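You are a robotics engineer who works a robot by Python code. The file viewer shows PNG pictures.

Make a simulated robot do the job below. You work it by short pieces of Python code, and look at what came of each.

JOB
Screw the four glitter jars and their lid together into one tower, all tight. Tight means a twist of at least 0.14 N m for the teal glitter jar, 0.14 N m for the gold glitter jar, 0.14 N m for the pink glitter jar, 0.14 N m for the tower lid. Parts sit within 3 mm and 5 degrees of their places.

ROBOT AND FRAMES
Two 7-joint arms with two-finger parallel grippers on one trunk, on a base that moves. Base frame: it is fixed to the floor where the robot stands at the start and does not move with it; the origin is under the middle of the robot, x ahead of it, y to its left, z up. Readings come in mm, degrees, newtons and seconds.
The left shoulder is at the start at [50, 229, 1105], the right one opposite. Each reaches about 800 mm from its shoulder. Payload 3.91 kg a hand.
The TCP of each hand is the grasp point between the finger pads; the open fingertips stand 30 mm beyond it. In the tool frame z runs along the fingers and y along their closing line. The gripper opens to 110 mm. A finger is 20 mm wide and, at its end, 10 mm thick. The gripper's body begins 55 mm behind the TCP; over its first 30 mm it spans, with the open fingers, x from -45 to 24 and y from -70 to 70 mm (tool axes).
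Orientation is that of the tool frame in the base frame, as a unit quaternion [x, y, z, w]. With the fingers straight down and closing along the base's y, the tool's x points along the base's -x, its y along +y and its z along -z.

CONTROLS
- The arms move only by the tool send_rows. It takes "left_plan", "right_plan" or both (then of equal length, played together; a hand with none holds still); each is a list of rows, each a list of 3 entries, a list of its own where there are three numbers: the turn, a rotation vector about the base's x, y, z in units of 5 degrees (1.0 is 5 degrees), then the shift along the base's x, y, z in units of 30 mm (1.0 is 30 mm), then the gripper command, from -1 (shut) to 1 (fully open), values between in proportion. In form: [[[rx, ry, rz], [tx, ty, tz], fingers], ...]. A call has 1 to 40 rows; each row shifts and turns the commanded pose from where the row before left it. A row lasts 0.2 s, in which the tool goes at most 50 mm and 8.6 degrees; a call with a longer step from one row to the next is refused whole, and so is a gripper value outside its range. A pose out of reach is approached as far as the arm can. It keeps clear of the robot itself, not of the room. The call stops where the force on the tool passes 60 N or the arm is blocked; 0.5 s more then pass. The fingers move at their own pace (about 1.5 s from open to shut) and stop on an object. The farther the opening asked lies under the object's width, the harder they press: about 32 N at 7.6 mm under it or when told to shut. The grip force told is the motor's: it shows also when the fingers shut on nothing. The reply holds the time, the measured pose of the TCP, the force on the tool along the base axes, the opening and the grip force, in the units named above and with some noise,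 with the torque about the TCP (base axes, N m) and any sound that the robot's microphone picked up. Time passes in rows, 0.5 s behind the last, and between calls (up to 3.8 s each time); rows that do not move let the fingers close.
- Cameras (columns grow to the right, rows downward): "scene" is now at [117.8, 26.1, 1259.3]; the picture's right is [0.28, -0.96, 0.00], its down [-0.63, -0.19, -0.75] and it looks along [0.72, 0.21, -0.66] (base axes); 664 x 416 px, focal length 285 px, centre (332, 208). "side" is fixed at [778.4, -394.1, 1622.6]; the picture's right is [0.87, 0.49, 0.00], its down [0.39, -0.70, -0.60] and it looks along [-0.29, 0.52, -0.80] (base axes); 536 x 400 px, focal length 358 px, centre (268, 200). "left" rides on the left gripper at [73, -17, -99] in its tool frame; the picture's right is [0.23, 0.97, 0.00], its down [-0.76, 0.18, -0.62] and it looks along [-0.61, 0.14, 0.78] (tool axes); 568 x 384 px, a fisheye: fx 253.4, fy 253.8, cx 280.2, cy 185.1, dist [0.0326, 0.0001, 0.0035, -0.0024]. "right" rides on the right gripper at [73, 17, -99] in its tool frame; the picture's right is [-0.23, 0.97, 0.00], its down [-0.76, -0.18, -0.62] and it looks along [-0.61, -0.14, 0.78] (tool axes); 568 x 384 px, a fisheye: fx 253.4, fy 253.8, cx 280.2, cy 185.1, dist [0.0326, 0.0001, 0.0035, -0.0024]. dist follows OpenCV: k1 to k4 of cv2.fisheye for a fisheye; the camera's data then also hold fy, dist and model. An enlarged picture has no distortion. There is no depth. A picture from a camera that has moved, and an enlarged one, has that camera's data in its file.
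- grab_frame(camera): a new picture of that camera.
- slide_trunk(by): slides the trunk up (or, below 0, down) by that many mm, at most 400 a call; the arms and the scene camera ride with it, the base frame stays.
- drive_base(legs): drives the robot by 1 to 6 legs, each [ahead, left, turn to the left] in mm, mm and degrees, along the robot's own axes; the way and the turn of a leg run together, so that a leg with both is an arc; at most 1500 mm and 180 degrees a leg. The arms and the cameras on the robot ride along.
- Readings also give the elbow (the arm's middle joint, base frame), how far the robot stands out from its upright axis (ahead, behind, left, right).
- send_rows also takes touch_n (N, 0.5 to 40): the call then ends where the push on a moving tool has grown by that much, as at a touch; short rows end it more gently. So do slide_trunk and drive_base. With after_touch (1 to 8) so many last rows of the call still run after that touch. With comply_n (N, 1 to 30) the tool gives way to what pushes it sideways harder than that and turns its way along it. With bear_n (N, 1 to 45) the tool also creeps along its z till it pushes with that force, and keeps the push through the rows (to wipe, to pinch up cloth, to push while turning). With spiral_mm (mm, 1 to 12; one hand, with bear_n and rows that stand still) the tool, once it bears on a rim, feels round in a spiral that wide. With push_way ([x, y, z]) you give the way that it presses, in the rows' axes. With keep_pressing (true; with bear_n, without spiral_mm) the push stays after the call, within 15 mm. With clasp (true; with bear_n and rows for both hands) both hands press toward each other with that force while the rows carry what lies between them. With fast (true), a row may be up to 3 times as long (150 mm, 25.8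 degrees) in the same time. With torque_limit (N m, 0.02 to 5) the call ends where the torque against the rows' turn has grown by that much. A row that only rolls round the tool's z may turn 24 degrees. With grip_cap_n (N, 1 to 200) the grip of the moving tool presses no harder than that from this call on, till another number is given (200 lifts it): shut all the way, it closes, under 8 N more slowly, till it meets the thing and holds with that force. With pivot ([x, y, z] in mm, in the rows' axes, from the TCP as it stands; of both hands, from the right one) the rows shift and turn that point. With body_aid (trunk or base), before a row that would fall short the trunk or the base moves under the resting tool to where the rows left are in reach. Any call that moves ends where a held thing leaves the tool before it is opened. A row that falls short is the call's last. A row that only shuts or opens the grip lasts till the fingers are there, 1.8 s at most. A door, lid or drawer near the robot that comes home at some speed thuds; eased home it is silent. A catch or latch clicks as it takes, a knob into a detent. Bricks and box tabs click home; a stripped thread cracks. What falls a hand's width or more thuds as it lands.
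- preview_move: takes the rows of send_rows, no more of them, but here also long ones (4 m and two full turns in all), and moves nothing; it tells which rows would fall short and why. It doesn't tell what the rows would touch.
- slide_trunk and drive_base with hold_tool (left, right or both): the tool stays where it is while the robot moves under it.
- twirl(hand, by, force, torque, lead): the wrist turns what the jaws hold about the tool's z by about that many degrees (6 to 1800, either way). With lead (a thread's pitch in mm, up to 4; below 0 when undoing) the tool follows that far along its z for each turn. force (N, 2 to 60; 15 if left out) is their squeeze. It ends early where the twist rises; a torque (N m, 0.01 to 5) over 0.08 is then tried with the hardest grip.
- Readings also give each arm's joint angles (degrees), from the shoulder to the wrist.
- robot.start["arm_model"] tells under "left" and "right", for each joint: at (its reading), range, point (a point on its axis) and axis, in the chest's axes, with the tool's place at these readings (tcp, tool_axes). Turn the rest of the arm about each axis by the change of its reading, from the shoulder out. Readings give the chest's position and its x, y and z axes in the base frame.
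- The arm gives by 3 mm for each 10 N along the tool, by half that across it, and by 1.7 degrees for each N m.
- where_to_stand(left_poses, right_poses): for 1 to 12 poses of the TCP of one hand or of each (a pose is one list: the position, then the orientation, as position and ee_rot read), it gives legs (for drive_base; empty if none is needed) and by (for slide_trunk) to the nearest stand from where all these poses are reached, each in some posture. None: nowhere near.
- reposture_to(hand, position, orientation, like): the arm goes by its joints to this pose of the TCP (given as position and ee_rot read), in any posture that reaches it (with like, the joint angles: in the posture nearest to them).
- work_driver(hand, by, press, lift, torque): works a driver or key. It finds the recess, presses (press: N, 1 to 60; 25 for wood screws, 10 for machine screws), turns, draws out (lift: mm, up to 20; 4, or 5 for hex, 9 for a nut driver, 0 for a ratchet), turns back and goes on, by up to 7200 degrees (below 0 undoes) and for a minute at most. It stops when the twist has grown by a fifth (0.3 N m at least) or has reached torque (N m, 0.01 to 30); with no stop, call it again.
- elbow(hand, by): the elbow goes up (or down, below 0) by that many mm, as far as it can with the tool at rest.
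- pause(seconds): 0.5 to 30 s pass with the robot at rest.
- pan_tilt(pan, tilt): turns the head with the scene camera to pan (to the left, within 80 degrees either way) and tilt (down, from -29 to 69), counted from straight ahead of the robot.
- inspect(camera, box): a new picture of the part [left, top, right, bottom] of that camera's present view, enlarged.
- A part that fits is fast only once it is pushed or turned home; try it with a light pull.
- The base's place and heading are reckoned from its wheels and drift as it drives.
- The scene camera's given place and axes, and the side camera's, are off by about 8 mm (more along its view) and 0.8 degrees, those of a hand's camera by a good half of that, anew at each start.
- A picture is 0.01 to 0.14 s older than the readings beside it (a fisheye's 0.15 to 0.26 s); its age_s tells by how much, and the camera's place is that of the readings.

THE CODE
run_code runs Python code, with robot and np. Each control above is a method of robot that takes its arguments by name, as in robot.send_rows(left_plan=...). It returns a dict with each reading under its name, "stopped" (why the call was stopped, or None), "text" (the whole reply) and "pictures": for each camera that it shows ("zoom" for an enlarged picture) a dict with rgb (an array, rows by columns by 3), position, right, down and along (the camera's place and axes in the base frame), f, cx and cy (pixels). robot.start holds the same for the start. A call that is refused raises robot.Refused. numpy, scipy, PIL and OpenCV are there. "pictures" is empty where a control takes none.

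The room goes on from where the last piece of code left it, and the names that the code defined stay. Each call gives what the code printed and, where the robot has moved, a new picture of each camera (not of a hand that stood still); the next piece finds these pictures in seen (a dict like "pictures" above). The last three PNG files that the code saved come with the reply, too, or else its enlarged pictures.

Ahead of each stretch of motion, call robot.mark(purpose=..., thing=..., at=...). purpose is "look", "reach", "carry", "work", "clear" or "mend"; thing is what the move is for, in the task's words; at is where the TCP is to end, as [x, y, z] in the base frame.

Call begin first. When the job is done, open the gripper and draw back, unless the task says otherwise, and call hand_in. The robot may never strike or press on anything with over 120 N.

Request:
begin()

```text
The code runs in /workdir/runs/start0.
time: 0.0
left_position: [350.6, 225.0, 1110.2]
left_ee_rot: [-0.002, 1.0, -0.001, 0.001]
left_ft_force: [0.9, 0.1, -0.8]
left_moment: [0.01, -0.01, 0.02]
left_width: 110.0
left_gripper_force: 0.1
left_joint angles: [-20.7, 133.9, 44.8, 115.8, 133.1, -85.4, 49.2]
left_elbow: [141.9, 444.8, 1312.6]
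right_position: [391.0, -144.8, 1133.7]
right_ee_rot: [-0.001, 1.0, 0.001, -0.001]
right_ft_force: [1.1, -0.4, 0.6]
right_moment: [0.01, 0.03, 0.0]
right_width: 110.0
right_gripper_force: 0.0
right_joint angles: [107.4, 36.2, -70.2, 102.4, -67.8, 115.2, -106.3]
right_elbow: [295.5, -398.7, 1185.8]
trunk travel left (down, up): [-325.0, 178.0]
robot x, y, heading: [0.7, 2.2, 0.0]
stands out: [435.0, 295.0, 516.0, 465.0]
chest position: [-0.5, 0.7, 1105.6]
chest axes: [[1.0, 0.0, 0.0], [0.0, 1.0, 0.0], [0.0, 0.0, 1.0]]
head pan, tilt: [16.4, 41.0]
at 0 s; pictures: scene, right, left, side
```

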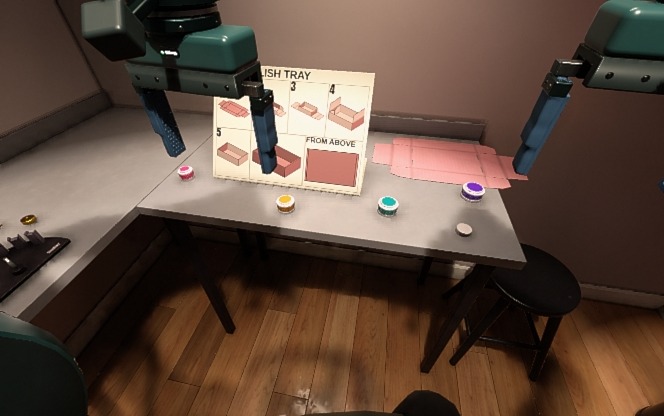

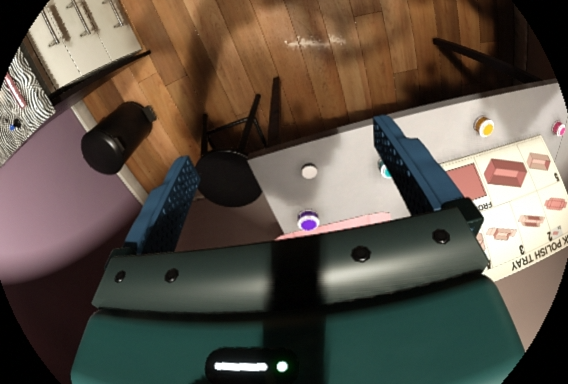

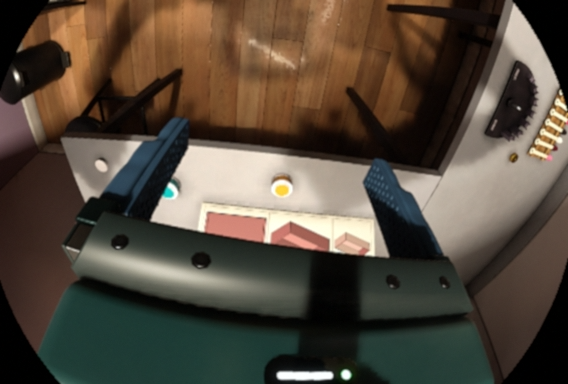

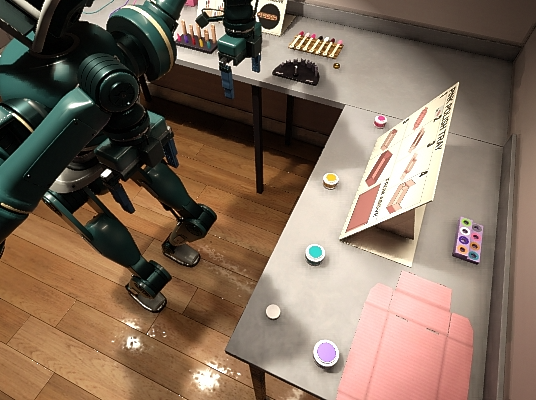

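```python
import numpy as np
from PIL import Image
S=robot.start
print(S.keys())
for k,p in S['pictures'].items():
    print(k,{a:(b if a!='rgb' else b.shape) for a,b in p.items()})
print(S['arm_model'])
def sv(p,name):
    Image.fromarray(np.asarray(p['rgb']).astype('uint8')).save(name)
Z={}
for n,box in dict(purple=[440,175,500,245],teal=[360,185,420,230],gold=[255,183,315,228]).items():
    r=robot.inspect(camera='scene',box=box)
    Z['scene',n]=r['pictures']['zoom']
    print({a:(b if a!='rgb' else b.shape) for a,b in Z['scene',n].items()})
```

```text
dict_keys(['stopped', 'text', 'time', 'left_position', 'left_ee_rot', 'left_ft_force', 'left_moment', 'left_width', 'left_gripper_force', 'left_joint angles', 'left_elbow', 'right_position', 'right_ee_rot', 'right_ft_force', 'right_moment', 'right_width', 'right_gripper_force', 'right_joint angles', 'right_elbow', 'trunk travel left (down, up)', 'robot x, y, heading', 'stands out', 'chest position', 'chest axes', 'head pan, tilt', 'pictures', 'arm_model'])
scene {'position': array([ 117.8,   26.1, 1259.3]), 'right': array([ 0.2827, -0.9592,  0.    ]), 'down': array([-0.6291, -0.1854, -0.7549]), 'along': array([ 0.7241,  0.2134, -0.6559]), 'f': 285.2, 'cx': 332.0, 'cy': 208.0, 'age_s': 0.02, 'rgb': (416, 664, 3)}
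right {'position': array([ 317.2, -128.2, 1232.9]), 'right': array([2.281e-01, 9.737e-01, 5.000e-04]), 'down': array([ 0.7624, -0.1789,  0.6219]), 'along': array([ 0.6056, -0.1415, -0.7831]), 'f': 253.4, 'cx': 280.2, 'cy': 185.1, 'fy': 253.8, 'dist': array([ 0.0326,  0.0001,  0.0035, -0.0024]), 'model': 'fisheye', 'age_s': 0.16, 'rgb': (384, 568, 3)}
left {'position': array([ 276.9,  206. , 1207.6]), 'right': array([-2.273e-01,  9.739e-01, -5.000e-04]), 'down': array([0.7606, 0.1778, 0.6244]), 'along': array([ 0.6081,  0.1416, -0.7811]), 'f': 253.4, 'cx': 280.2, 'cy': 185.1, 'fy': 253.8, 'dist': array([ 0.0326,  0.0001,  0.0035, -0.0024]), 'model': 'fisheye', 'age_s': 0.246, 'rgb': (384, 568, 3)}
side {'position': array([ 778.4, -394.1, 1622.6]), 'right': array([0.8732, 0.4873, 0.    ]), 'down': array([ 0.3907, -0.7001, -0.5976]), 'along': array([-0.2912,  0.5219, -0.8018]), 'f': 358.4, 'cx': 268.0, 'cy': 200.0, 'age_s': 0.034, 'rgb': (400, 536, 3)}
{'left': {'at': [-20.72, 133.9, 44.8, 115.77, 133.08, -85.35, 49.19], 'range': [[-66.0, 170.0], [-23.0, 147.0], [-147.0, 147.0], [2.0, 144.0], [-164.0, 164.0], [-115.0, 115.0], [-172.0, 172.0]], 'point': [[50.0, 164.6, 0.0], [50.0, 229.0, 0.0], [72.8, 296.0, 60.3], [142.9, 442.6, 205.5], [217.3, 379.0, 211.4], [350.5, 225.4, 195.0], [350.6, 225.4, 140.0]], 'axis': [[0.0, -1.0, 0.0], [0.9353, 0.0, -0.3538], [-0.2453, -0.7205, -0.6486], [0.4781, 0.492, -0.7275], [-0.6528, 0.7532, 0.0804], [-0.7557, -0.6549, -0.0007], [-0.0009, 0.0, 1.0]], 'slides': [False, False, False, False, False, False, False], 'tcp': [350.7, 225.4, 5.0], 'tool_axes': [[-1.0, -0.0017, -0.0009], [-0.0017, 1.0, 0.0], [0.0009, 0.0, -1.0]]}, 'right': {'at': [107.36, 36.23, -70.21, 102.39, -67.82, 115.16, -106.28], 'range': [[-66.0, 170.0], [-23.0, 147.0], [-147.0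, 147.0], [2.0, 144.0], [-164.0, 164.0], [-115.0, 115.0], [-172.0, 172.0]], 'point': [[50.0, -164.6, 0.0], [50.0, -229.0, 0.0], [121.6, -284.0, 22.4], [297.2, -397.1, 84.4], [338.6, -322.0, 132.1], [390.5, -144.9, 219.0], [390.4, -144.8, 164.0]], 'axis': [[0.0, -1.0, 0.0], [0.2984, 0.0, -0.9544], [0.7699, -0.5911, 0.2407], [-0.4718, -0.2731, 0.8384], [0.2545, 0.8682, 0.426], [-0.9598, 0.2806, 0.0016], [-0.0013, 0.0013, -1.0]], 'slides': [False, False, False, False, False, False, False], 'tcp': [390.3, -144.6, 29.0], 'tool_axes': [[-1.0, 0.0003, 0.0013], [0.0003, 1.0, 0.0013], [-0.0013, 0.0013, -1.0]]}}
{'position': array([ 117.8,   26.1, 1259.3]), 'right': array([ 0.2827, -0.9592,  0.    ]), 'down': array([-0.6291, -0.1854, -0.7549]), 'along': array([ 0.7241,  0.2134, -0.6559]), 'f': 1694.8, 'cx': -488.1, 'cy': 196.1, 'age_s': 0.02, 'rgb': (416, 664, 3)}
{'position': array([ 117.8,   26.1, 1259.3]), 'right': array([ 0.2827, -0.9592,  0.    ]), 'down': array([-0.6291, -0.1854, -0.7549]), 'along': array([ 0.7241,  0.2134, -0.6559]), 'f': 2636.4, 'cx': -204.2, 'cy': 212.6, 'age_s': 0.02, 'rgb': (416, 664, 3)}
{'position': array([ 117.8,   26.1, 1259.3]), 'right': array([ 0.2827, -0.9592,  0.    ]), 'down': array([-0.6291, -0.1854, -0.7549]), 'along': array([ 0.7241,  0.2134, -0.6559]), 'f': 2636.4, 'cx': 766.5, 'cy': 231.1, 'age_s': 0.02, 'rgb': (416, 664, 3)}
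at 0 s; pictures: 002_zoom.png, 003_zoom.png, 004_zoom.png
```

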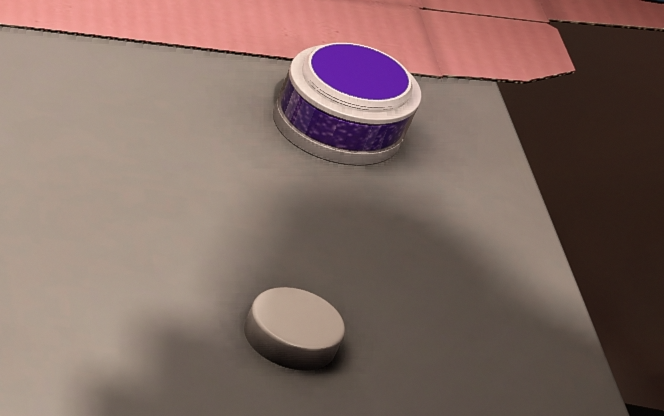

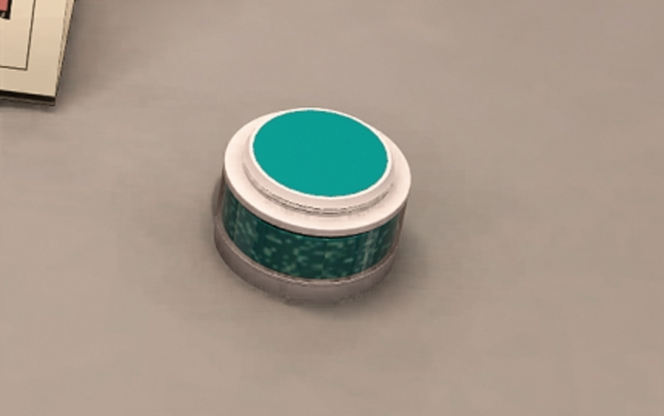

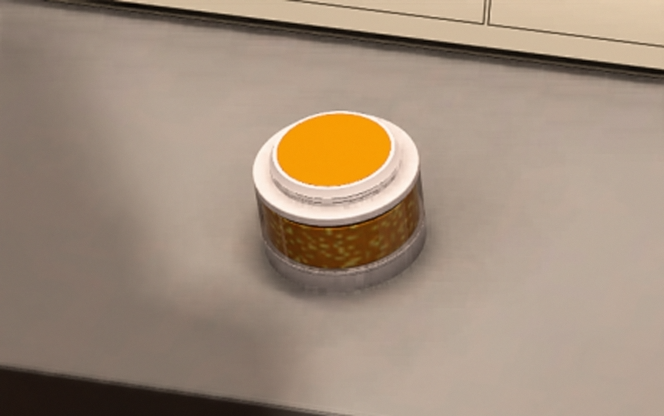

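```python
for n,box in dict(pink=[160,153,212,192],lid=[440,212,490,247],purple=[448,173,500,210]).items():
    r=robot.inspect(camera='scene',box=box)
    Z['scene',n]=r['pictures']['zoom']
```

```text
at 0 s; pictures: 005_zoom.png, 006_zoom.png, 007_zoom.png
```

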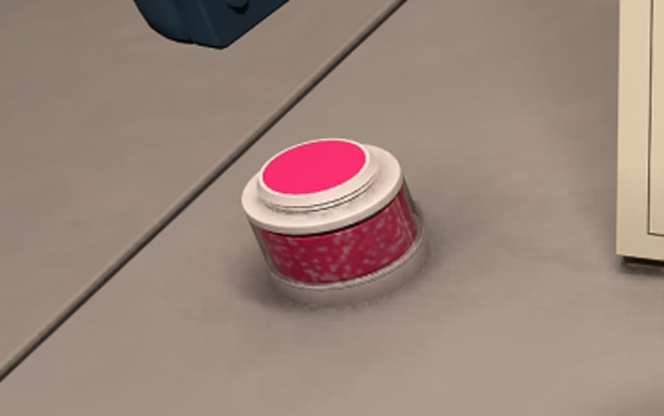

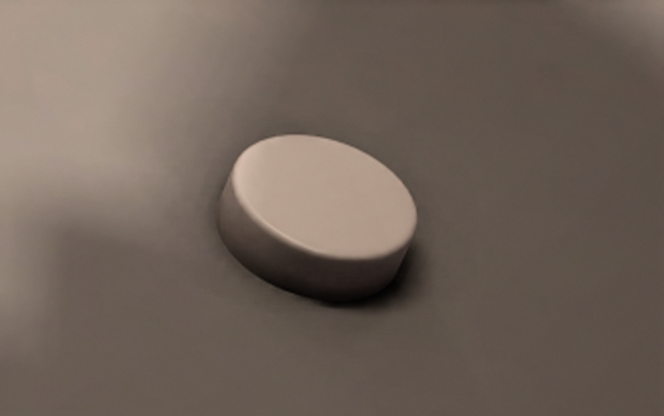

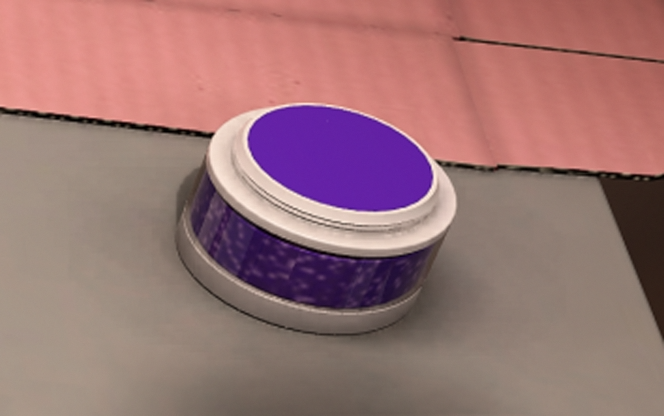

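```python
for n,box in dict(purple=[296,331,356,376],lid=[243,290,303,335],teal=[285,232,345,277]).items():
    r=robot.inspect(camera='side',box=box)
    Z['side',n]=r['pictures']['zoom']
```

```text
at 0 s; pictures: 008_zoom.png, 009_zoom.png, 010_zoom.png
```

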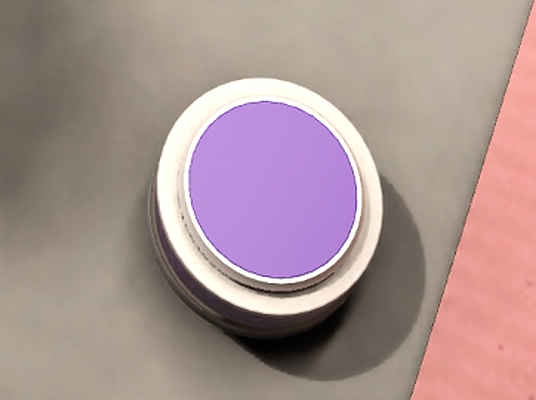

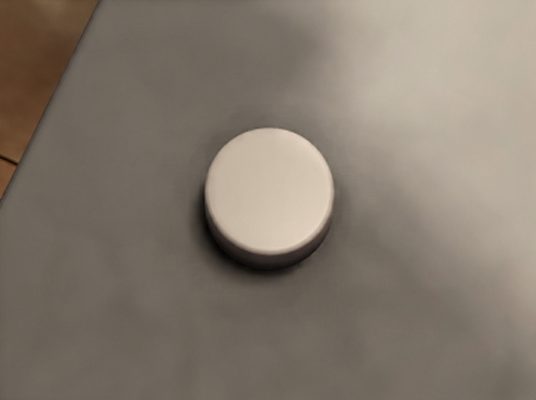

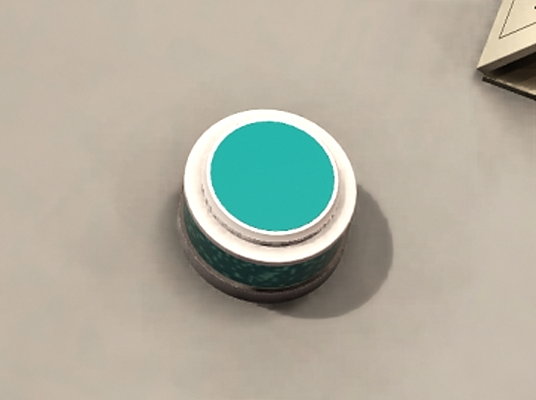

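```python
for n,box in dict(gold=[300,159,360,204],pink=[350,99,410,144],all=[230,70,520,290]).items():
    r=robot.inspect(camera='side',box=box)
    Z['side',n]=r['pictures']['zoom']
```

```text
at 0 s; pictures: 011_zoom.png, 012_zoom.png, 013_zoom.png
```

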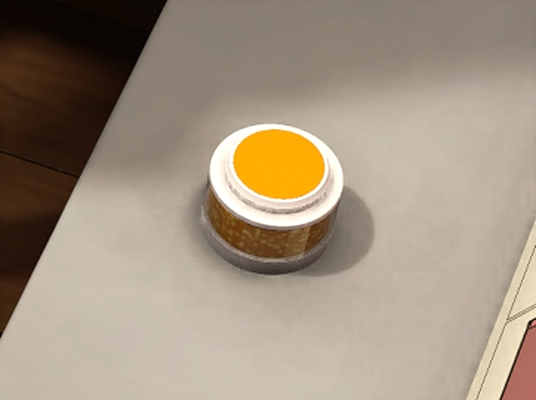

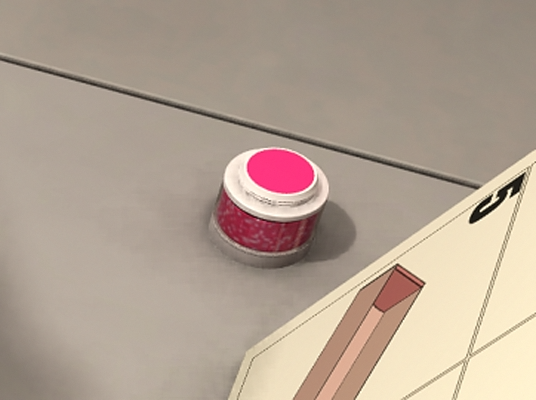

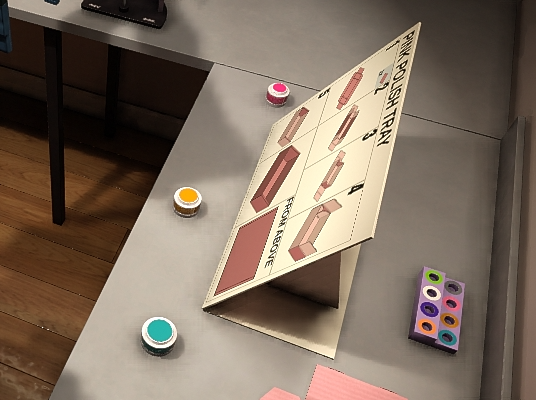

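```python
import cv2
from scipy.optimize import least_squares
from scipy import ndimage as ndi
def ray(p,u,v):
    u=np.asarray(u,float);v=np.asarray(v,float)
    if p.get('model')=='fisheye':
        K=np.array([[p['f'],0,p['cx']],[0,p['fy'],p['cy']],[0,0,1.]])
        pts=np.stack([u.ravel(),v.ravel()],-1).reshape(-1,1,2)
        n=cv2.fisheye.undistortPoints(pts,K,np.array(p['dist'],float)).reshape(-1,2)
        x=n[:,0].reshape(u.shape);y=n[:,1].reshape(u.shape)
    else:
        x=(u-p['cx'])/p['f'];y=(v-p['cy'])/p['f']
    d=x[...,None]*p['right']+y[...,None]*p['down']+p['along']
    return d/np.linalg.norm(d,axis=-1,keepdims=True)
def proj(p,X):
    X=np.asarray(X,float);d=X-p['position']
    x=d@p['right'];y=d@p['down'];z=d@p['along']
    if p.get('model')=='fisheye':
        r=np.hypot(x,y);th=np.arctan2(r,z);k=p['dist']
        td=th*(1+k[0]*th**2+k[1]*th**4+k[2]*th**6+k[3]*th**8)
        return np.stack([p['cx']+p['f']*td*x/r,p['cy']+p['fy']*td*y/r],-1)
    return np.stack([p['cx']+p['f']*x/z,p['cy']+p['f']*y/z],-1)
def onz(p,u,v,z):
    d=ray(p,u,v);t=(z-p['position'][2])/d[...,2]
    return p['position']+t[...,None]*d
def tri(obs):
    A=np.zeros((3,3));b=np.zeros(3)
    for p,u,v in obs:
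        d=ray(p,u,v);M=np.eye(3)-np.outer(d,d);A+=M;b+=M@p['position']
    X=np.linalg.solve(A,b)
    res=[np.linalg.norm(np.cross(X-p['position'],ray(p,u,v))) for p,u,v in obs]
    return X,res
def blob(p,seed,tol=40):
    im=cv2.GaussianBlur(np.asarray(p['rgb']).astype(np.float32),(0,0),0.8)
    lab=cv2.cvtColor(im/255,cv2.COLOR_RGB2Lab)
    c=lab[seed[1]-3:seed[1]+4,seed[0]-3:seed[0]+4].reshape(-1,3).mean(0)
    m=np.linalg.norm((lab-c)*[0.6,1,1],axis=-1)<tol
    L,_=ndi.label(m);m=ndi.binary_fill_holes(L==L[seed[1],seed[0]])
    cs,_=cv2.findContours(m.astype('uint8'),cv2.RETR_EXTERNAL,cv2.CHAIN_APPROX_NONE)
    return max(cs,key=len)[:,0,:].astype(float)
def circ(P):
    A=np.c_[2*P[:,:2],np.ones(len(P))];b=(P[:,:2]**2).sum(1)
    s=np.linalg.lstsq(A,b,rcond=None)[0];r=np.sqrt(s[2]+s[0]**2+s[1]**2)
    return s[:2],r,np.std(np.linalg.norm(P[:,:2]-s[:2],axis=1))
seeds={('scene','purple'):(340,158),('scene','teal'):(321,152),('scene','gold'):(333,149),('scene','pink'):(314,167),
('side','purple'):(272,190),('side','teal'):(272,176),('side','gold'):(278,163),('side','pink'):(281,171)}
C={k:blob(Z[k],s,22) for k,s in seeds.items()}
for n in ['purple','teal','gold','pink']:
    obs=[]
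    for cam in ['scene','side']:
        e=cv2.fitEllipse(C[cam,n].astype(np.float32));obs.append((Z[cam,n],e[0][0],e[0][1]))
    X,res=tri(obs);print(n,X.round(1),np.round(res,1))
    for cam in ['scene','side']:
        c,r,s=circ(onz(Z[cam,n],C[cam,n][:,0],C[cam,n][:,1],X[2]));print('   ',cam,c.round(1),round(2*r,1),round(s,2))
print('lid',tri([(Z['scene','lid'],324,196),(Z['side','lid'],270,190)]))
```

```text
purple [ 791.8 -161.3  815.2] [0.4 0.4]
    scene [ 792.5 -160.9] 39.3 0.13
    side [ 791.5 -161.4] 40.1 0.07
teal [669.9  45.6 816. ] [0.9 0.9]
    scene [669.5  44.9] 35.1 0.14
    side [670.1  46.8] 35.1 0.09
gold [607.5 291.8 816.1] [1.6 1.6]
    scene [606.5 290.1] 29.6 0.11
    side [607.5 294. ] 29.3 0.11
pink [652.2 618.3 815.9] [0.5 0.5]
    scene [651.9 617.5] 24.9 0.12
    side [652.1 619.1] 24.3 0.14
lid (array([ 646.77451023, -133.59909775,  795.75787081]), [np.float64(0.277824647455251), np.float64(0.2778246474552612)])
at 0 s; pictures: none, as the robot has not moved
```

```python
cen={('scene','purple'):(792.5,-160.9,815.2),('side','purple'):(791.5,-161.4,815.2),('scene','teal'):(669.5,44.9,816.),('side','teal'):(670.1,46.8,816),
('scene','gold'):(606.5,290.1,816.1),('side','gold'):(607.5,294,816.1),('scene','pink'):(651.9,617.5,815.9),('side','pink'):(652.1,619.1,815.9)}
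def fitring(p,c,pts):
    pts=np.array(pts,float)
    def f(a):
        P=onz(p,pts[:,0],pts[:,1],a[0]);return np.linalg.norm(P[:,:2]-np.array(c[:2]),axis=1)-a[1]
    s=least_squares(f,[c[2]-5,25]);return round(s.x[0]-c[2],1),round(2*s.x[1],1),np.abs(s.fun).max().round(2)
def crop(p,box,name,sc=3,grid=20):
    im=np.asarray(p['rgb']).astype('uint8')[box[1]:box[3],box[0]:box[2]]
    im=cv2.resize(im,None,fx=sc,fy=sc,interpolation=cv2.INTER_CUBIC).copy()
    for x in range((box[0]//grid+1)*grid,box[2],grid):
        X=int((x-box[0]+.5)*sc);cv2.line(im,(X,0),(X,8),(255,255,0),1);cv2.putText(im,str(x),(X-12,20),0,0.35,(255,255,0),1)
    for y in range((box[1]//grid+1)*grid,box[3],grid):
        Y=int((y-box[1]+.5)*sc);cv2.line(im,(0,Y),(8,Y),(255,255,0),1);cv2.putText(im,str(y),(10,Y+4),0,0.35,(255,255,0),1)
    Image.fromarray(im).save(name)
def rings(p,c,rs,col=(0,255,0),sc=3):
    im=cv2.resize(np.asarray(p['rgb']).astype('uint8'),None,fx=sc,fy=sc,interpolation=cv2.INTER_CUBIC).copy()
    t=np.linspace(0,2*np.pi,90)
    for dz,d in rs:
        P=np.c_[c[0]+d/2*np.cos(t),c[1]+d/2*np.sin(t),np.full(len(t),c[2]+dz)]
        for u,v in proj(p,P): cv2.circle(im,(int((u+.5)*sc),int((v+.5)*sc)),1,col,-1)
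    return im
print('purple sh',fitring(Z['scene','purple'],cen['scene','purple'],[(206,160),(457,205),(360,253),(290,238),(235,204),(420,246),(240,112)]))
print('purple bot',fitring(Z['scene','purple'],cen['scene','purple'],[(178,243),(230,300),(290,326),(350,334),(400,322)]))
print('purple sh side',fitring(Z['side','purple'],cen['side','purple'],[(157,185),(262,78),(383,205),(280,313)]))
print('teal sh',fitring(Z['scene','teal'],cen['scene','teal'],[(224,160),(411,180),(325,229),(270,218),(380,216)]))
print('teal bot',fitring(Z['scene','teal'],cen['scene','teal'],[(215,240),(250,283),(310,302),(360,295),(388,273)]))
print('teal sh side',fitring(Z['side','teal'],cen['side','teal'],[(184,182),(266,109),(356,192),(272,263)]))
print('gold sh',fitring(Z['scene','gold'],cen['scene','gold'],[(253,170),(420,162),(335,221),(290,214),(390,206)]))
print('gold bot',fitring(Z['scene','gold'],cen['scene','gold'],[(268,257),(300,284),(345,291),(390,279),(424,245)]))
print('gold sh side',fitring(Z['side','gold'],cen['side','gold'],[(208,177),(345,178),(275,226),(276,124)]))
print('pink sh',fitring(Z['scene','pink'],cen['scene','pink'],[(242,203),(402,170),(320,229),(275,228),(370,211)]))
print('pink sh side',fitring(Z['side','pink'],cen['side','pink'],[(224,180),(329,187),(275,219)]))
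for k,pts in {('scene','lid'):[(232,175),(417,215),(295,134),(355,259),(280,240),(380,163)],('side','lid'):[(205,190),(335,192),(270,127),(268,254)]}.items():
    pts=np.array(pts,float);print(k,circ(onz(Z[k],pts[:,0],pts[:,1],795.8)))
print('lid bot',fitring(Z['scene','lid'],(646.6,-133.6,795.8),[(219,222),(250,268),(300,294),(345,301),(385,290)]))
crop(Z['scene','purple'],(150,80,480,350),'a.png')
crop(Z['scene','teal'],(190,90,430,320),'b.png',4)
crop(Z['scene','pink'],(220,120,450,330),'c.png',4)
```

```text
purple sh (np.float64(-6.1), np.float64(55.6), np.float64(0.81))
purple bot (np.float64(-29.6), np.float64(55.3), np.float64(0.68))
purple sh side (np.float64(-4.7), np.float64(54.0), np.float64(0.19))
teal sh (np.float64(-5.6), np.float64(48.7), np.float64(0.9))
teal bot (np.float64(-31.4), np.float64(48.4), np.float64(0.31))
teal sh side (np.float64(-5.7), np.float64(49.4), np.float64(0.13))
gold sh (np.float64(-6.3), np.float64(44.3), np.float64(0.62))
gold bot (np.float64(-31.3), np.float64(43.5), np.float64(0.33))
gold sh side (np.float64(-5.6), np.float64(45.1), np.float64(0.27))
pink sh (np.float64(-6.8), np.float64(39.6), np.float64(0.54))
pink sh side (np.float64(-6.5), np.float64(39.8), np.float64(0.45))
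('scene', 'lid') (array([ 646.5598418 , -133.66954096]), np.float64(16.90725787006211), np.float64(0.1539314185558039))
('side', 'lid') (array([ 646.86554421, -133.29676253]), np.float64(16.99426289333299), np.float64(0.08822310239108876))
lid bot (np.float64(-10.8), np.float64(34.1), np.float64(0.86))
at 0 s; pictures: a.png, b.png, c.png
```

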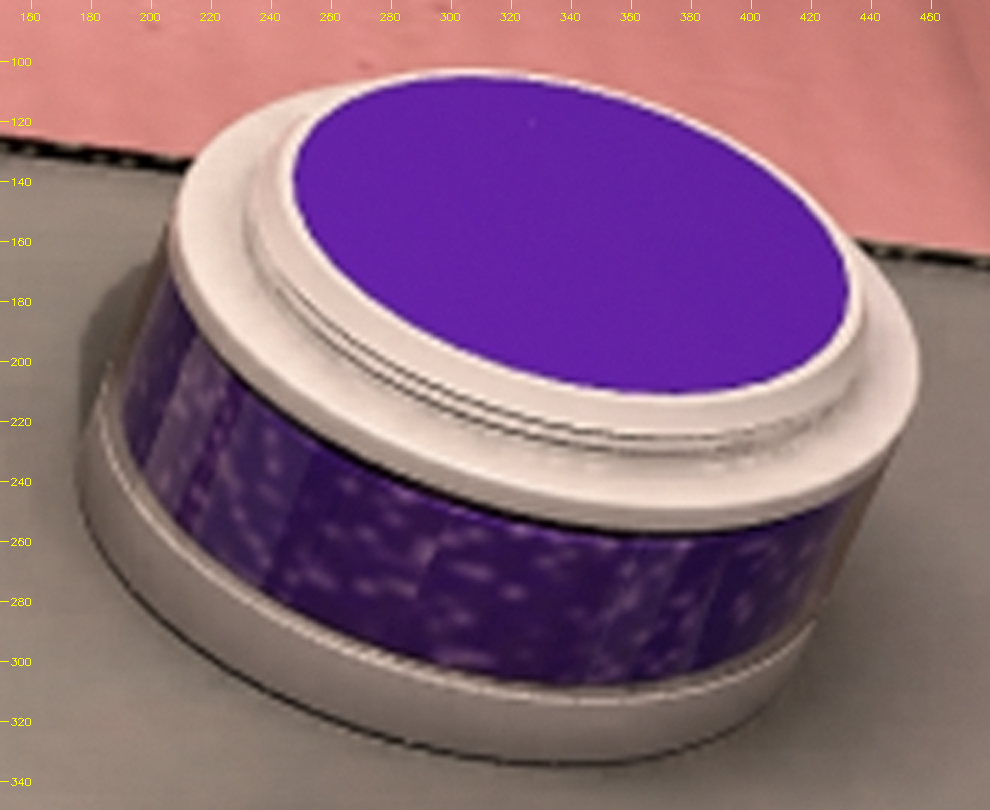

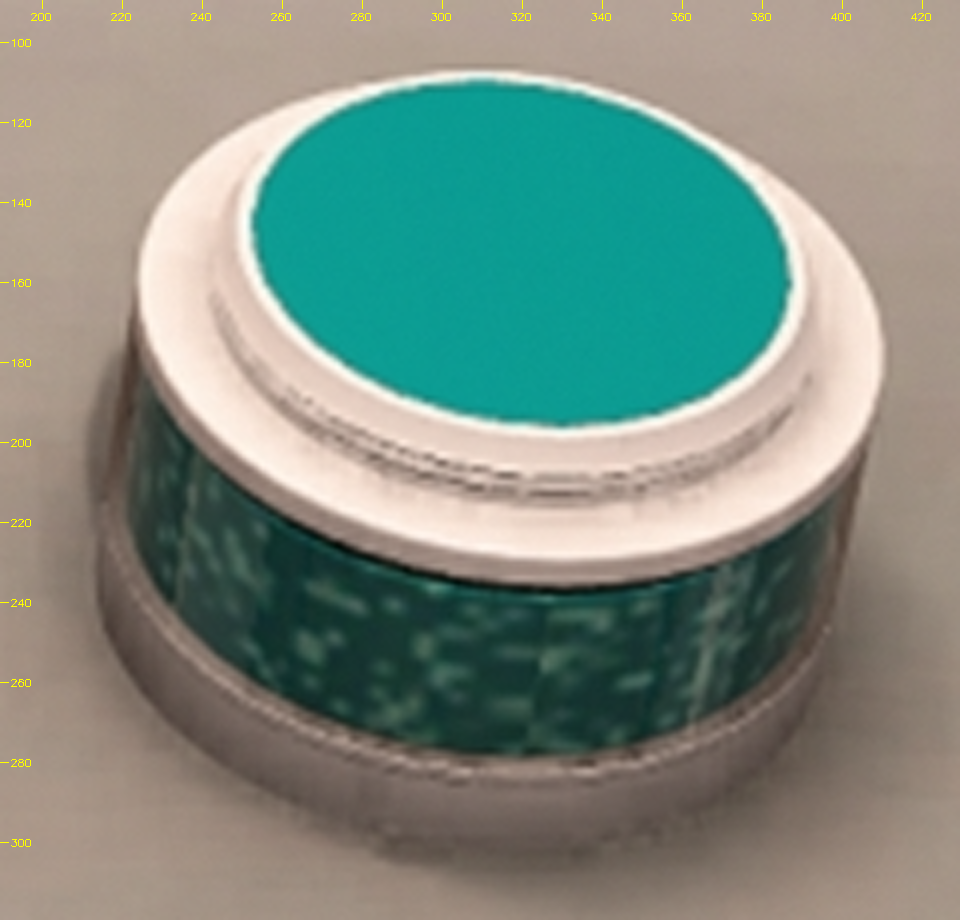

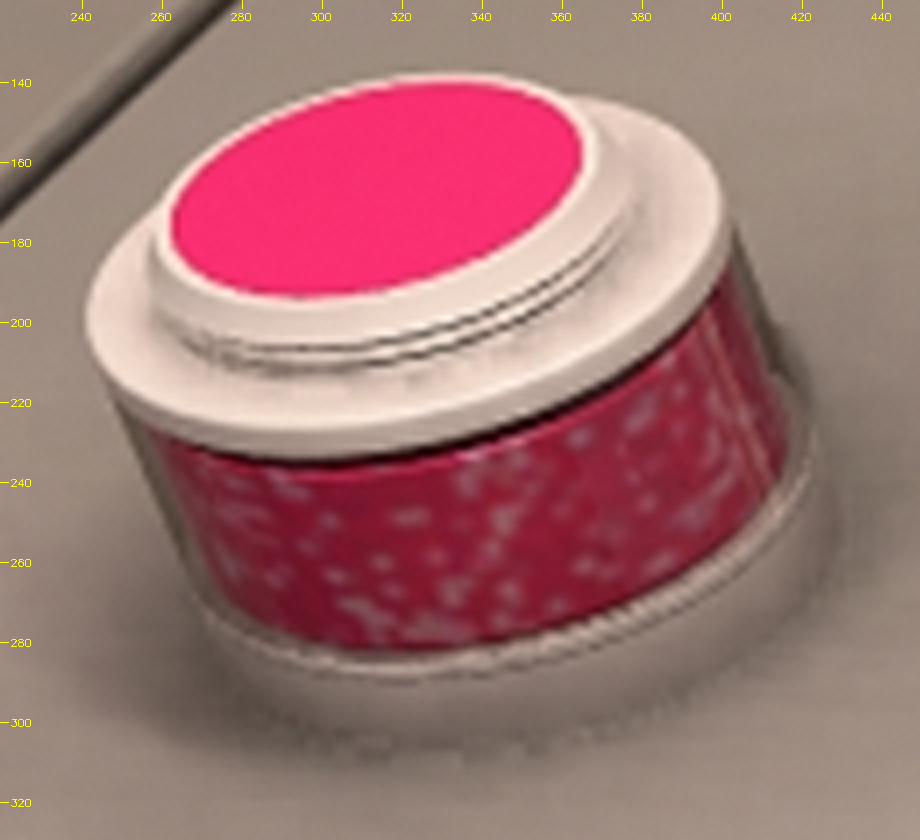

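```python
sc=S['pictures']['scene'];sd=S['pictures']['side']
print('table scene',onz(sc,np.array([137,525,484,330,505]),np.array([207,261,140,234,200]),785).round())
print('table side',onz(sd,np.array([226,345,300,285]),np.array([351,104,393,228]),785).round())
print('sign bottom',onz(sc,np.array([214,364]),np.array([179,193]),785).round())
print('sign top right',tri([(sc,376,73),(sd,433,203)]))
print('sign top left',tri([(sc,207,62),(sd,459,82)]))
print('sign bot right',tri([(sc,364,193),(sd,340,239)]))
print('flat box',onz(sc,np.array([372,529,509,390]),np.array([162,180,187,178]),785).round())
r=robot.inspect(camera='scene',box=[60,0,320,190]);Z['scene','lh']=r['pictures']['zoom']
r=robot.inspect(camera='side',box=[60,60,260,230]);Z['side','rh']=r['pictures']['zoom']
r=robot.inspect(camera='side',box=[0,0,300,330]);Z['side','rb']=r['pictures']['zoom']
```

```text
table scene [[ 505.  658.  785.]
 [ 593. -254.  785.]
 [1139. -227.  785.]
 [ 553.  159.  785.]
 [ 800. -245.  785.]]
table side [[ 596. -259.  785.]
 [ 507.  669.  785.]
 [ 776. -254.  785.]
 [ 562.   90.  785.]]
sign bottom [[667. 541. 785.]
 [725. 115. 785.]]
sign top right (array([ 859.43207782,  132.0001032 , 1050.77977472]), [np.float64(1.0018315165927258), np.float64(1.0018315165928546)])
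sign top left (array([ 820.96951575,  577.71981403, 1048.8486037 ]), [np.float64(6.27290691201072), np.float64(6.27290691201021)])
sign bot right (array([708.01077067, 115.96151968, 801.3670475 ]), [np.float64(4.35699257164643), np.float64(4.356992571646514)])
flat box [[ 886.  123.  785.]
 [ 918. -325.  785.]
 [ 865. -265.  785.]
 [ 815.   57.  785.]]
at 0 s; pictures: 014_zoom.png, 015_zoom.png, 016_zoom.png
```

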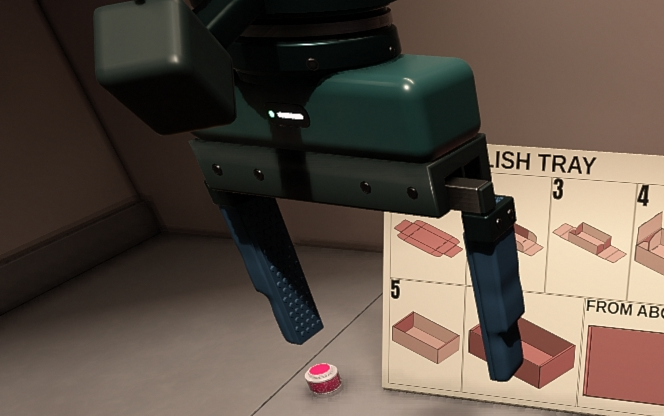

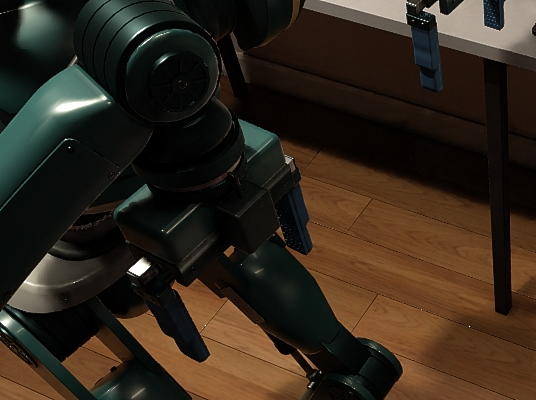

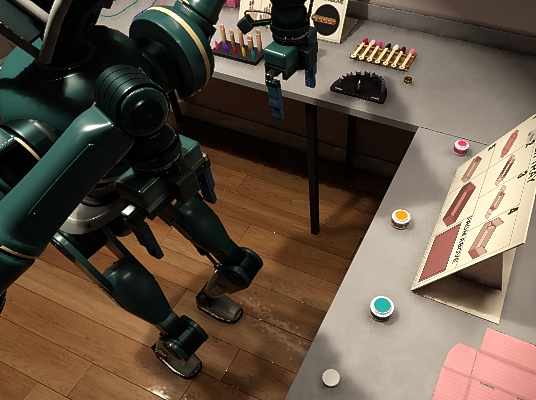

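```python
from scipy.spatial.transform import Rotation as Rot
print('leg feet',onz(sc,np.array([427,230]),np.array([371,332]),0).round())
print('feet',onz(sd,np.array([196,163,160,130]),np.array([260,246,305,285]),20).round())
for z in (300,400,500): print('knee',z,onz(sd,np.array([208,160]),np.array([216,276]),z).round(), onz(sc,np.array([432]),np.array([392]),z).round())
r=robot.inspect(camera='side',box=[200,310,360,400]);Z['side','corner']=r['pictures']['zoom']
r=robot.inspect(camera='scene',box=[400,150,560,290]);Z['scene','corner']=r['pictures']['zoom']
r=robot.inspect(camera='right',box=[220,110,400,260]);Z['right','corner']=r['pictures']['zoom']
def Rdown(yaw):
    # yaw: heading of tool x (camera side) in degrees
    a=np.radians(yaw);x=np.array([np.cos(a),np.sin(a),0]);z=np.array([0,0,-1.]);return np.c_[x,np.cross(z,x),z]
def Rside(head,tilt):
    a=np.radians(head);t=np.radians(tilt)
    z=np.array([np.cos(a)*np.cos(t),np.sin(a)*np.cos(t),-np.sin(t)]);x=np.array([np.cos(a)*np.sin(t),np.sin(a)*np.sin(t),np.cos(t)])
    return np.c_[x,np.cross(z,x),z]
def pose(p,R): return [float(v) for v in p]+[float(v) for v in Rot.from_matrix(R).as_quat()]
Rr=Rside(88,12);pr=np.array([792,-161,799])-18*Rr[:,2]
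L=[pose((652,618,825),Rdown(200)),pose((607,292,825),Rdown(180)),pose((670,46,825),Rdown(180)),pose((647,-134,818),Rdown(180)),pose((792,-161,853),Rdown(180)),pose((792,-161,940),Rdown(180))]
print(robot.where_to_stand(left_poses=L,right_poses=[pose(pr,Rr)]))
```

```text
leg feet [[ 649. -220.    0.]
 [ 565.  635.    0.]]
feet [[  65.  151.   20.]
 [-128.  134.   20.]
 [  57. -115.   20.]
 [-130. -108.   20.]]
knee 300 [[108. 259. 300.]
 [107. -71. 300.]] [[ 468. -177.  300.]]
knee 400 [[159. 210. 400.]
 [158. -96. 400.]] [[ 432. -156.  400.]]
knee 500 [[ 209.  160.  500.]
 [ 208. -120.  500.]] [[ 395. -135.  500.]]
{'stopped': None, 'text': 'legs: [[300.0, -75.0, 0.0]]\nby: -100.0', 'legs': [[300.0, -75.0, 0.0]], 'by': -100.0, 'pictures': {}}
at 0 s; pictures: scene, side, 017_zoom.png, 018_zoom.png, 019_zoom.png
```

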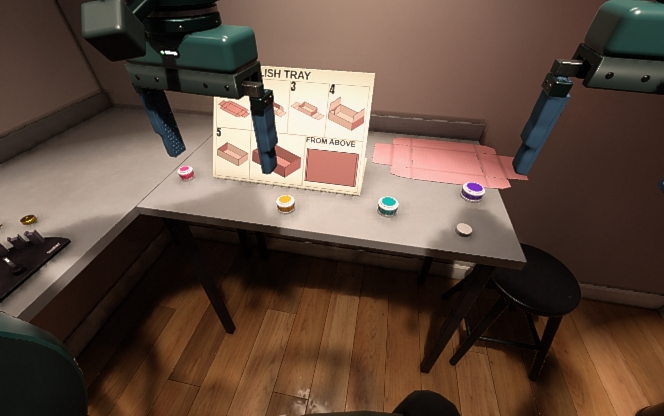

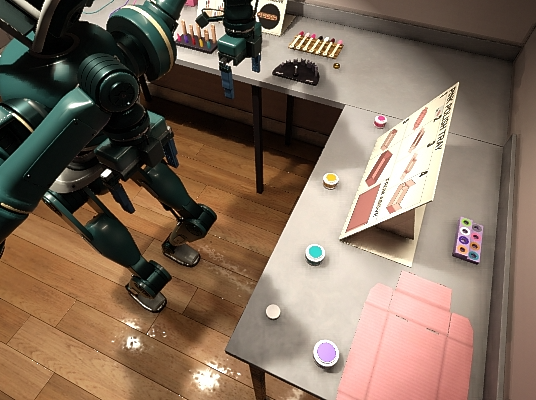

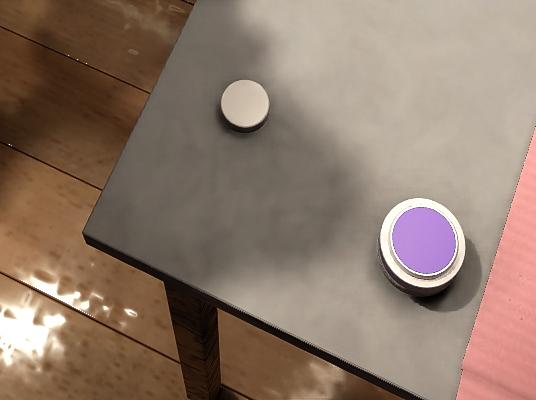

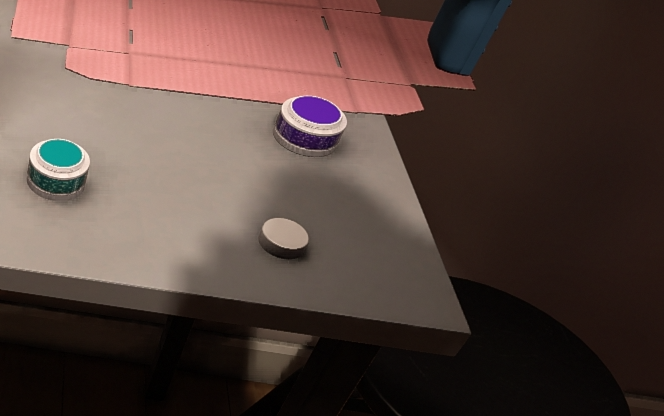

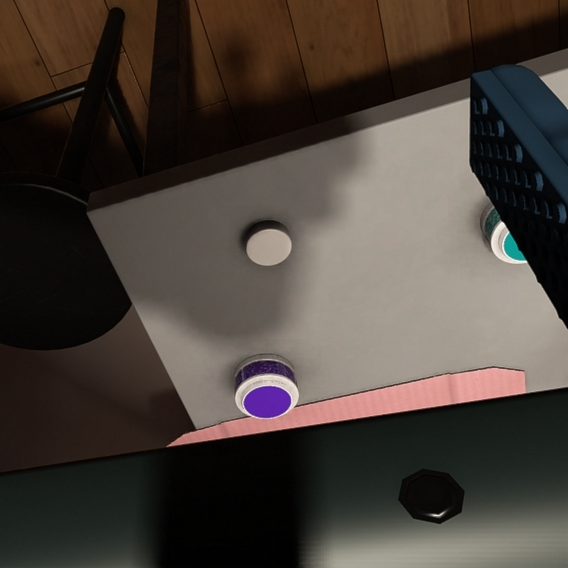

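```python
print('right edge',onz(Z['side','corner'],np.array([83,428,535,457]),np.array([233,398,125,399]),785).round())
print('right edge',onz(Z['scene','corner'],np.array([470,384]),np.array([333,115]),785).round())
AM=S['arm_model']
def fk(side,q,allp=False):
    m=AM[side];R=np.eye(3);t=np.zeros(3);pts=[]
    for i in range(7):
        p=np.array(m['point'][i]);pts.append(R@p+t)
        Ri=Rot.from_rotvec(np.array(m['axis'][i])/np.linalg.norm(m['axis'][i])*np.radians(q[i]-m['at'][i])).as_matrix()
        t=R@(p-Ri@p)+t;R=R@Ri
    T=np.array(m['tool_axes']).T
    out=(R@np.array(m['tcp'])+t,R@T)
    return out+(np.array(pts),) if allp else out
def iks(side,p,R,chest,n=25,seed=0):
    rg=np.array(AM[side]['range']);rs=np.random.RandomState(seed);out=[]
    for k in range(n):
        q0=np.array(AM[side]['at']) if k==0 else rs.uniform(rg[:,0],rg[:,1])
        def f(q):
            a,b=fk(side,q);return np.r_[a+chest-p,200*Rot.from_matrix(b@R.T).as_rotvec()]
        s=least_squares(f,np.clip(q0,rg[:,0]+1,rg[:,1]-1),bounds=(rg[:,0],rg[:,1]),max_nfev=60)
        if s.cost<0.5: out.append(s.x)
    return out
chest=np.array([300,-75,1050.])
for head in (88,80):
    Rr=Rside(head,12);pr=np.array([792,-161,799])-18*Rr[:,2]
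    for q in iks('right',pr,Rr,chest,14): print(head,q.round(),(fk('right',q,True)[2][3]+chest).round())
```

```text
right edge [[ 593. -259.  785.]
 [ 831. -236.  785.]
 [ 829.  -45.  785.]
 [ 847. -228.  785.]]
right edge [[ 591. -256.  785.]
 [ 848. -233.  785.]]
88 [ 47.  45. -63.  82. -36.  54. -93.] [ 528. -509.  899.]
88 [ 31.  33. -33.  82. -63.  68. -80.] [ 502. -465.  832.]
88 [  77.   46. -109.   82.    5.   48. -119.] [ 571. -514.  992.]
88 [ 28.  29. -25.  82. 111. -72. 103.] [ 497. -446.  816.]
88 [  60.   47.  -83.   82.  -20.   50. -103.] [ 545. -518.  939.]
88 [  72.   47. -101.   82.   -3.   48. -114.] [ 563. -517.  976.]
88 [  93.  -22.  137.   82.  -61. -114.   28.] [ 643. -202. 1052.]
88 [  87.   42. -125.   82. -160.  -50.   51.] [ 589. -501. 1024.]
88 [  87.   42. -126.   82. -159.  -50.   50.] [ 590. -500. 1026.]
88 [  98.   33. -147.   82. -137.  -57.   37.] [ 615. -465. 1068.]
88 [ 35.  37. -41.  82. -55.  63. -83.] [ 509. -482.  851.]
80 [ 52.  50. -74.  90. -26.  40. -97.] [ 521. -530.  922.]
80 [  69.   51.  -99.   90.   -1.   37. -115.] [ 546. -532.  972.]
80 [  54.   51.  -77.   90.  -23.   39. -100.] [ 524. -531.  929.]
80 [  96.  -23.  141.   90.  -57. -111.   27.] [ 641. -195. 1064.]
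80 [ 42.  47. -59.  90. -41.  44. -88.] [ 506. -520.  890.]
80 [  85.   47. -123.   90. -155.  -40.   46.] [ 573. -519. 1021.]
80 [  99.   37. -147.   90. -128.  -49.   29.] [ 605. -480. 1073.]
80 [ 36.  44. -49.  90. -49.  48. -83.] [ 497. -510.  869.]
at 0 s; pictures: none, as the robot has not moved
```

```python
def TR(r,side): return np.array(r[side+'_position'],float),Rot.from_quat(r[side+'_ee_rot']).as_matrix()
def drawbox(im,p,T,lo,hi,col,sc):
    c=np.array([[x,y,z] for x in (lo[0],hi[0]) for y in (lo[1],hi[1]) for z in (lo[2],hi[2])],float)
    for i in range(8):
        for j in range(i):
            if bin(i^j).count('1')==1:
                P=c[i]+np.linspace(0,1,8)[:,None]*(c[j]-c[i])
                uv=(proj(p,P@T[1].T+T[0])+.5)*sc
                cv2.polylines(im,[uv.astype(np.int32)],False,col,1,cv2.LINE_AA)
def up(p,sc=2,g=0.6):
    im=(255*(np.asarray(p['rgb'])/255.)**g).astype('uint8');return cv2.resize(im,None,fx=sc,fy=sc,interpolation=cv2.INTER_CUBIC).copy()
r=robot.inspect(camera='side',box=[90,90,200,220]);Z['side','rh2']=r['pictures']['zoom']
r=robot.inspect(camera='side',box=[180,0,290,110]);Z['side','lh2']=r['pictures']['zoom']
for k,side,name in [(('scene','lh'),'left','a.png'),(('side','rh2'),'right','b.png'),(('side','lh2'),'left','c.png')]:
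    im=up(Z[k]);T=TR(S,side)
    drawbox(im,Z[k],T,(-10,55,-55),(10,65,30),(255,255,0),2)
    drawbox(im,Z[k],T,(-10,-65,-55),(10,-55,30),(255,255,0),2)
    drawbox(im,Z[k],T,(-24,-55,-85),(24,55,-55),(255,0,0),2)
    Image.fromarray(im).save(name)
```

```text
at 0 s; pictures: a.png, b.png, c.png
```

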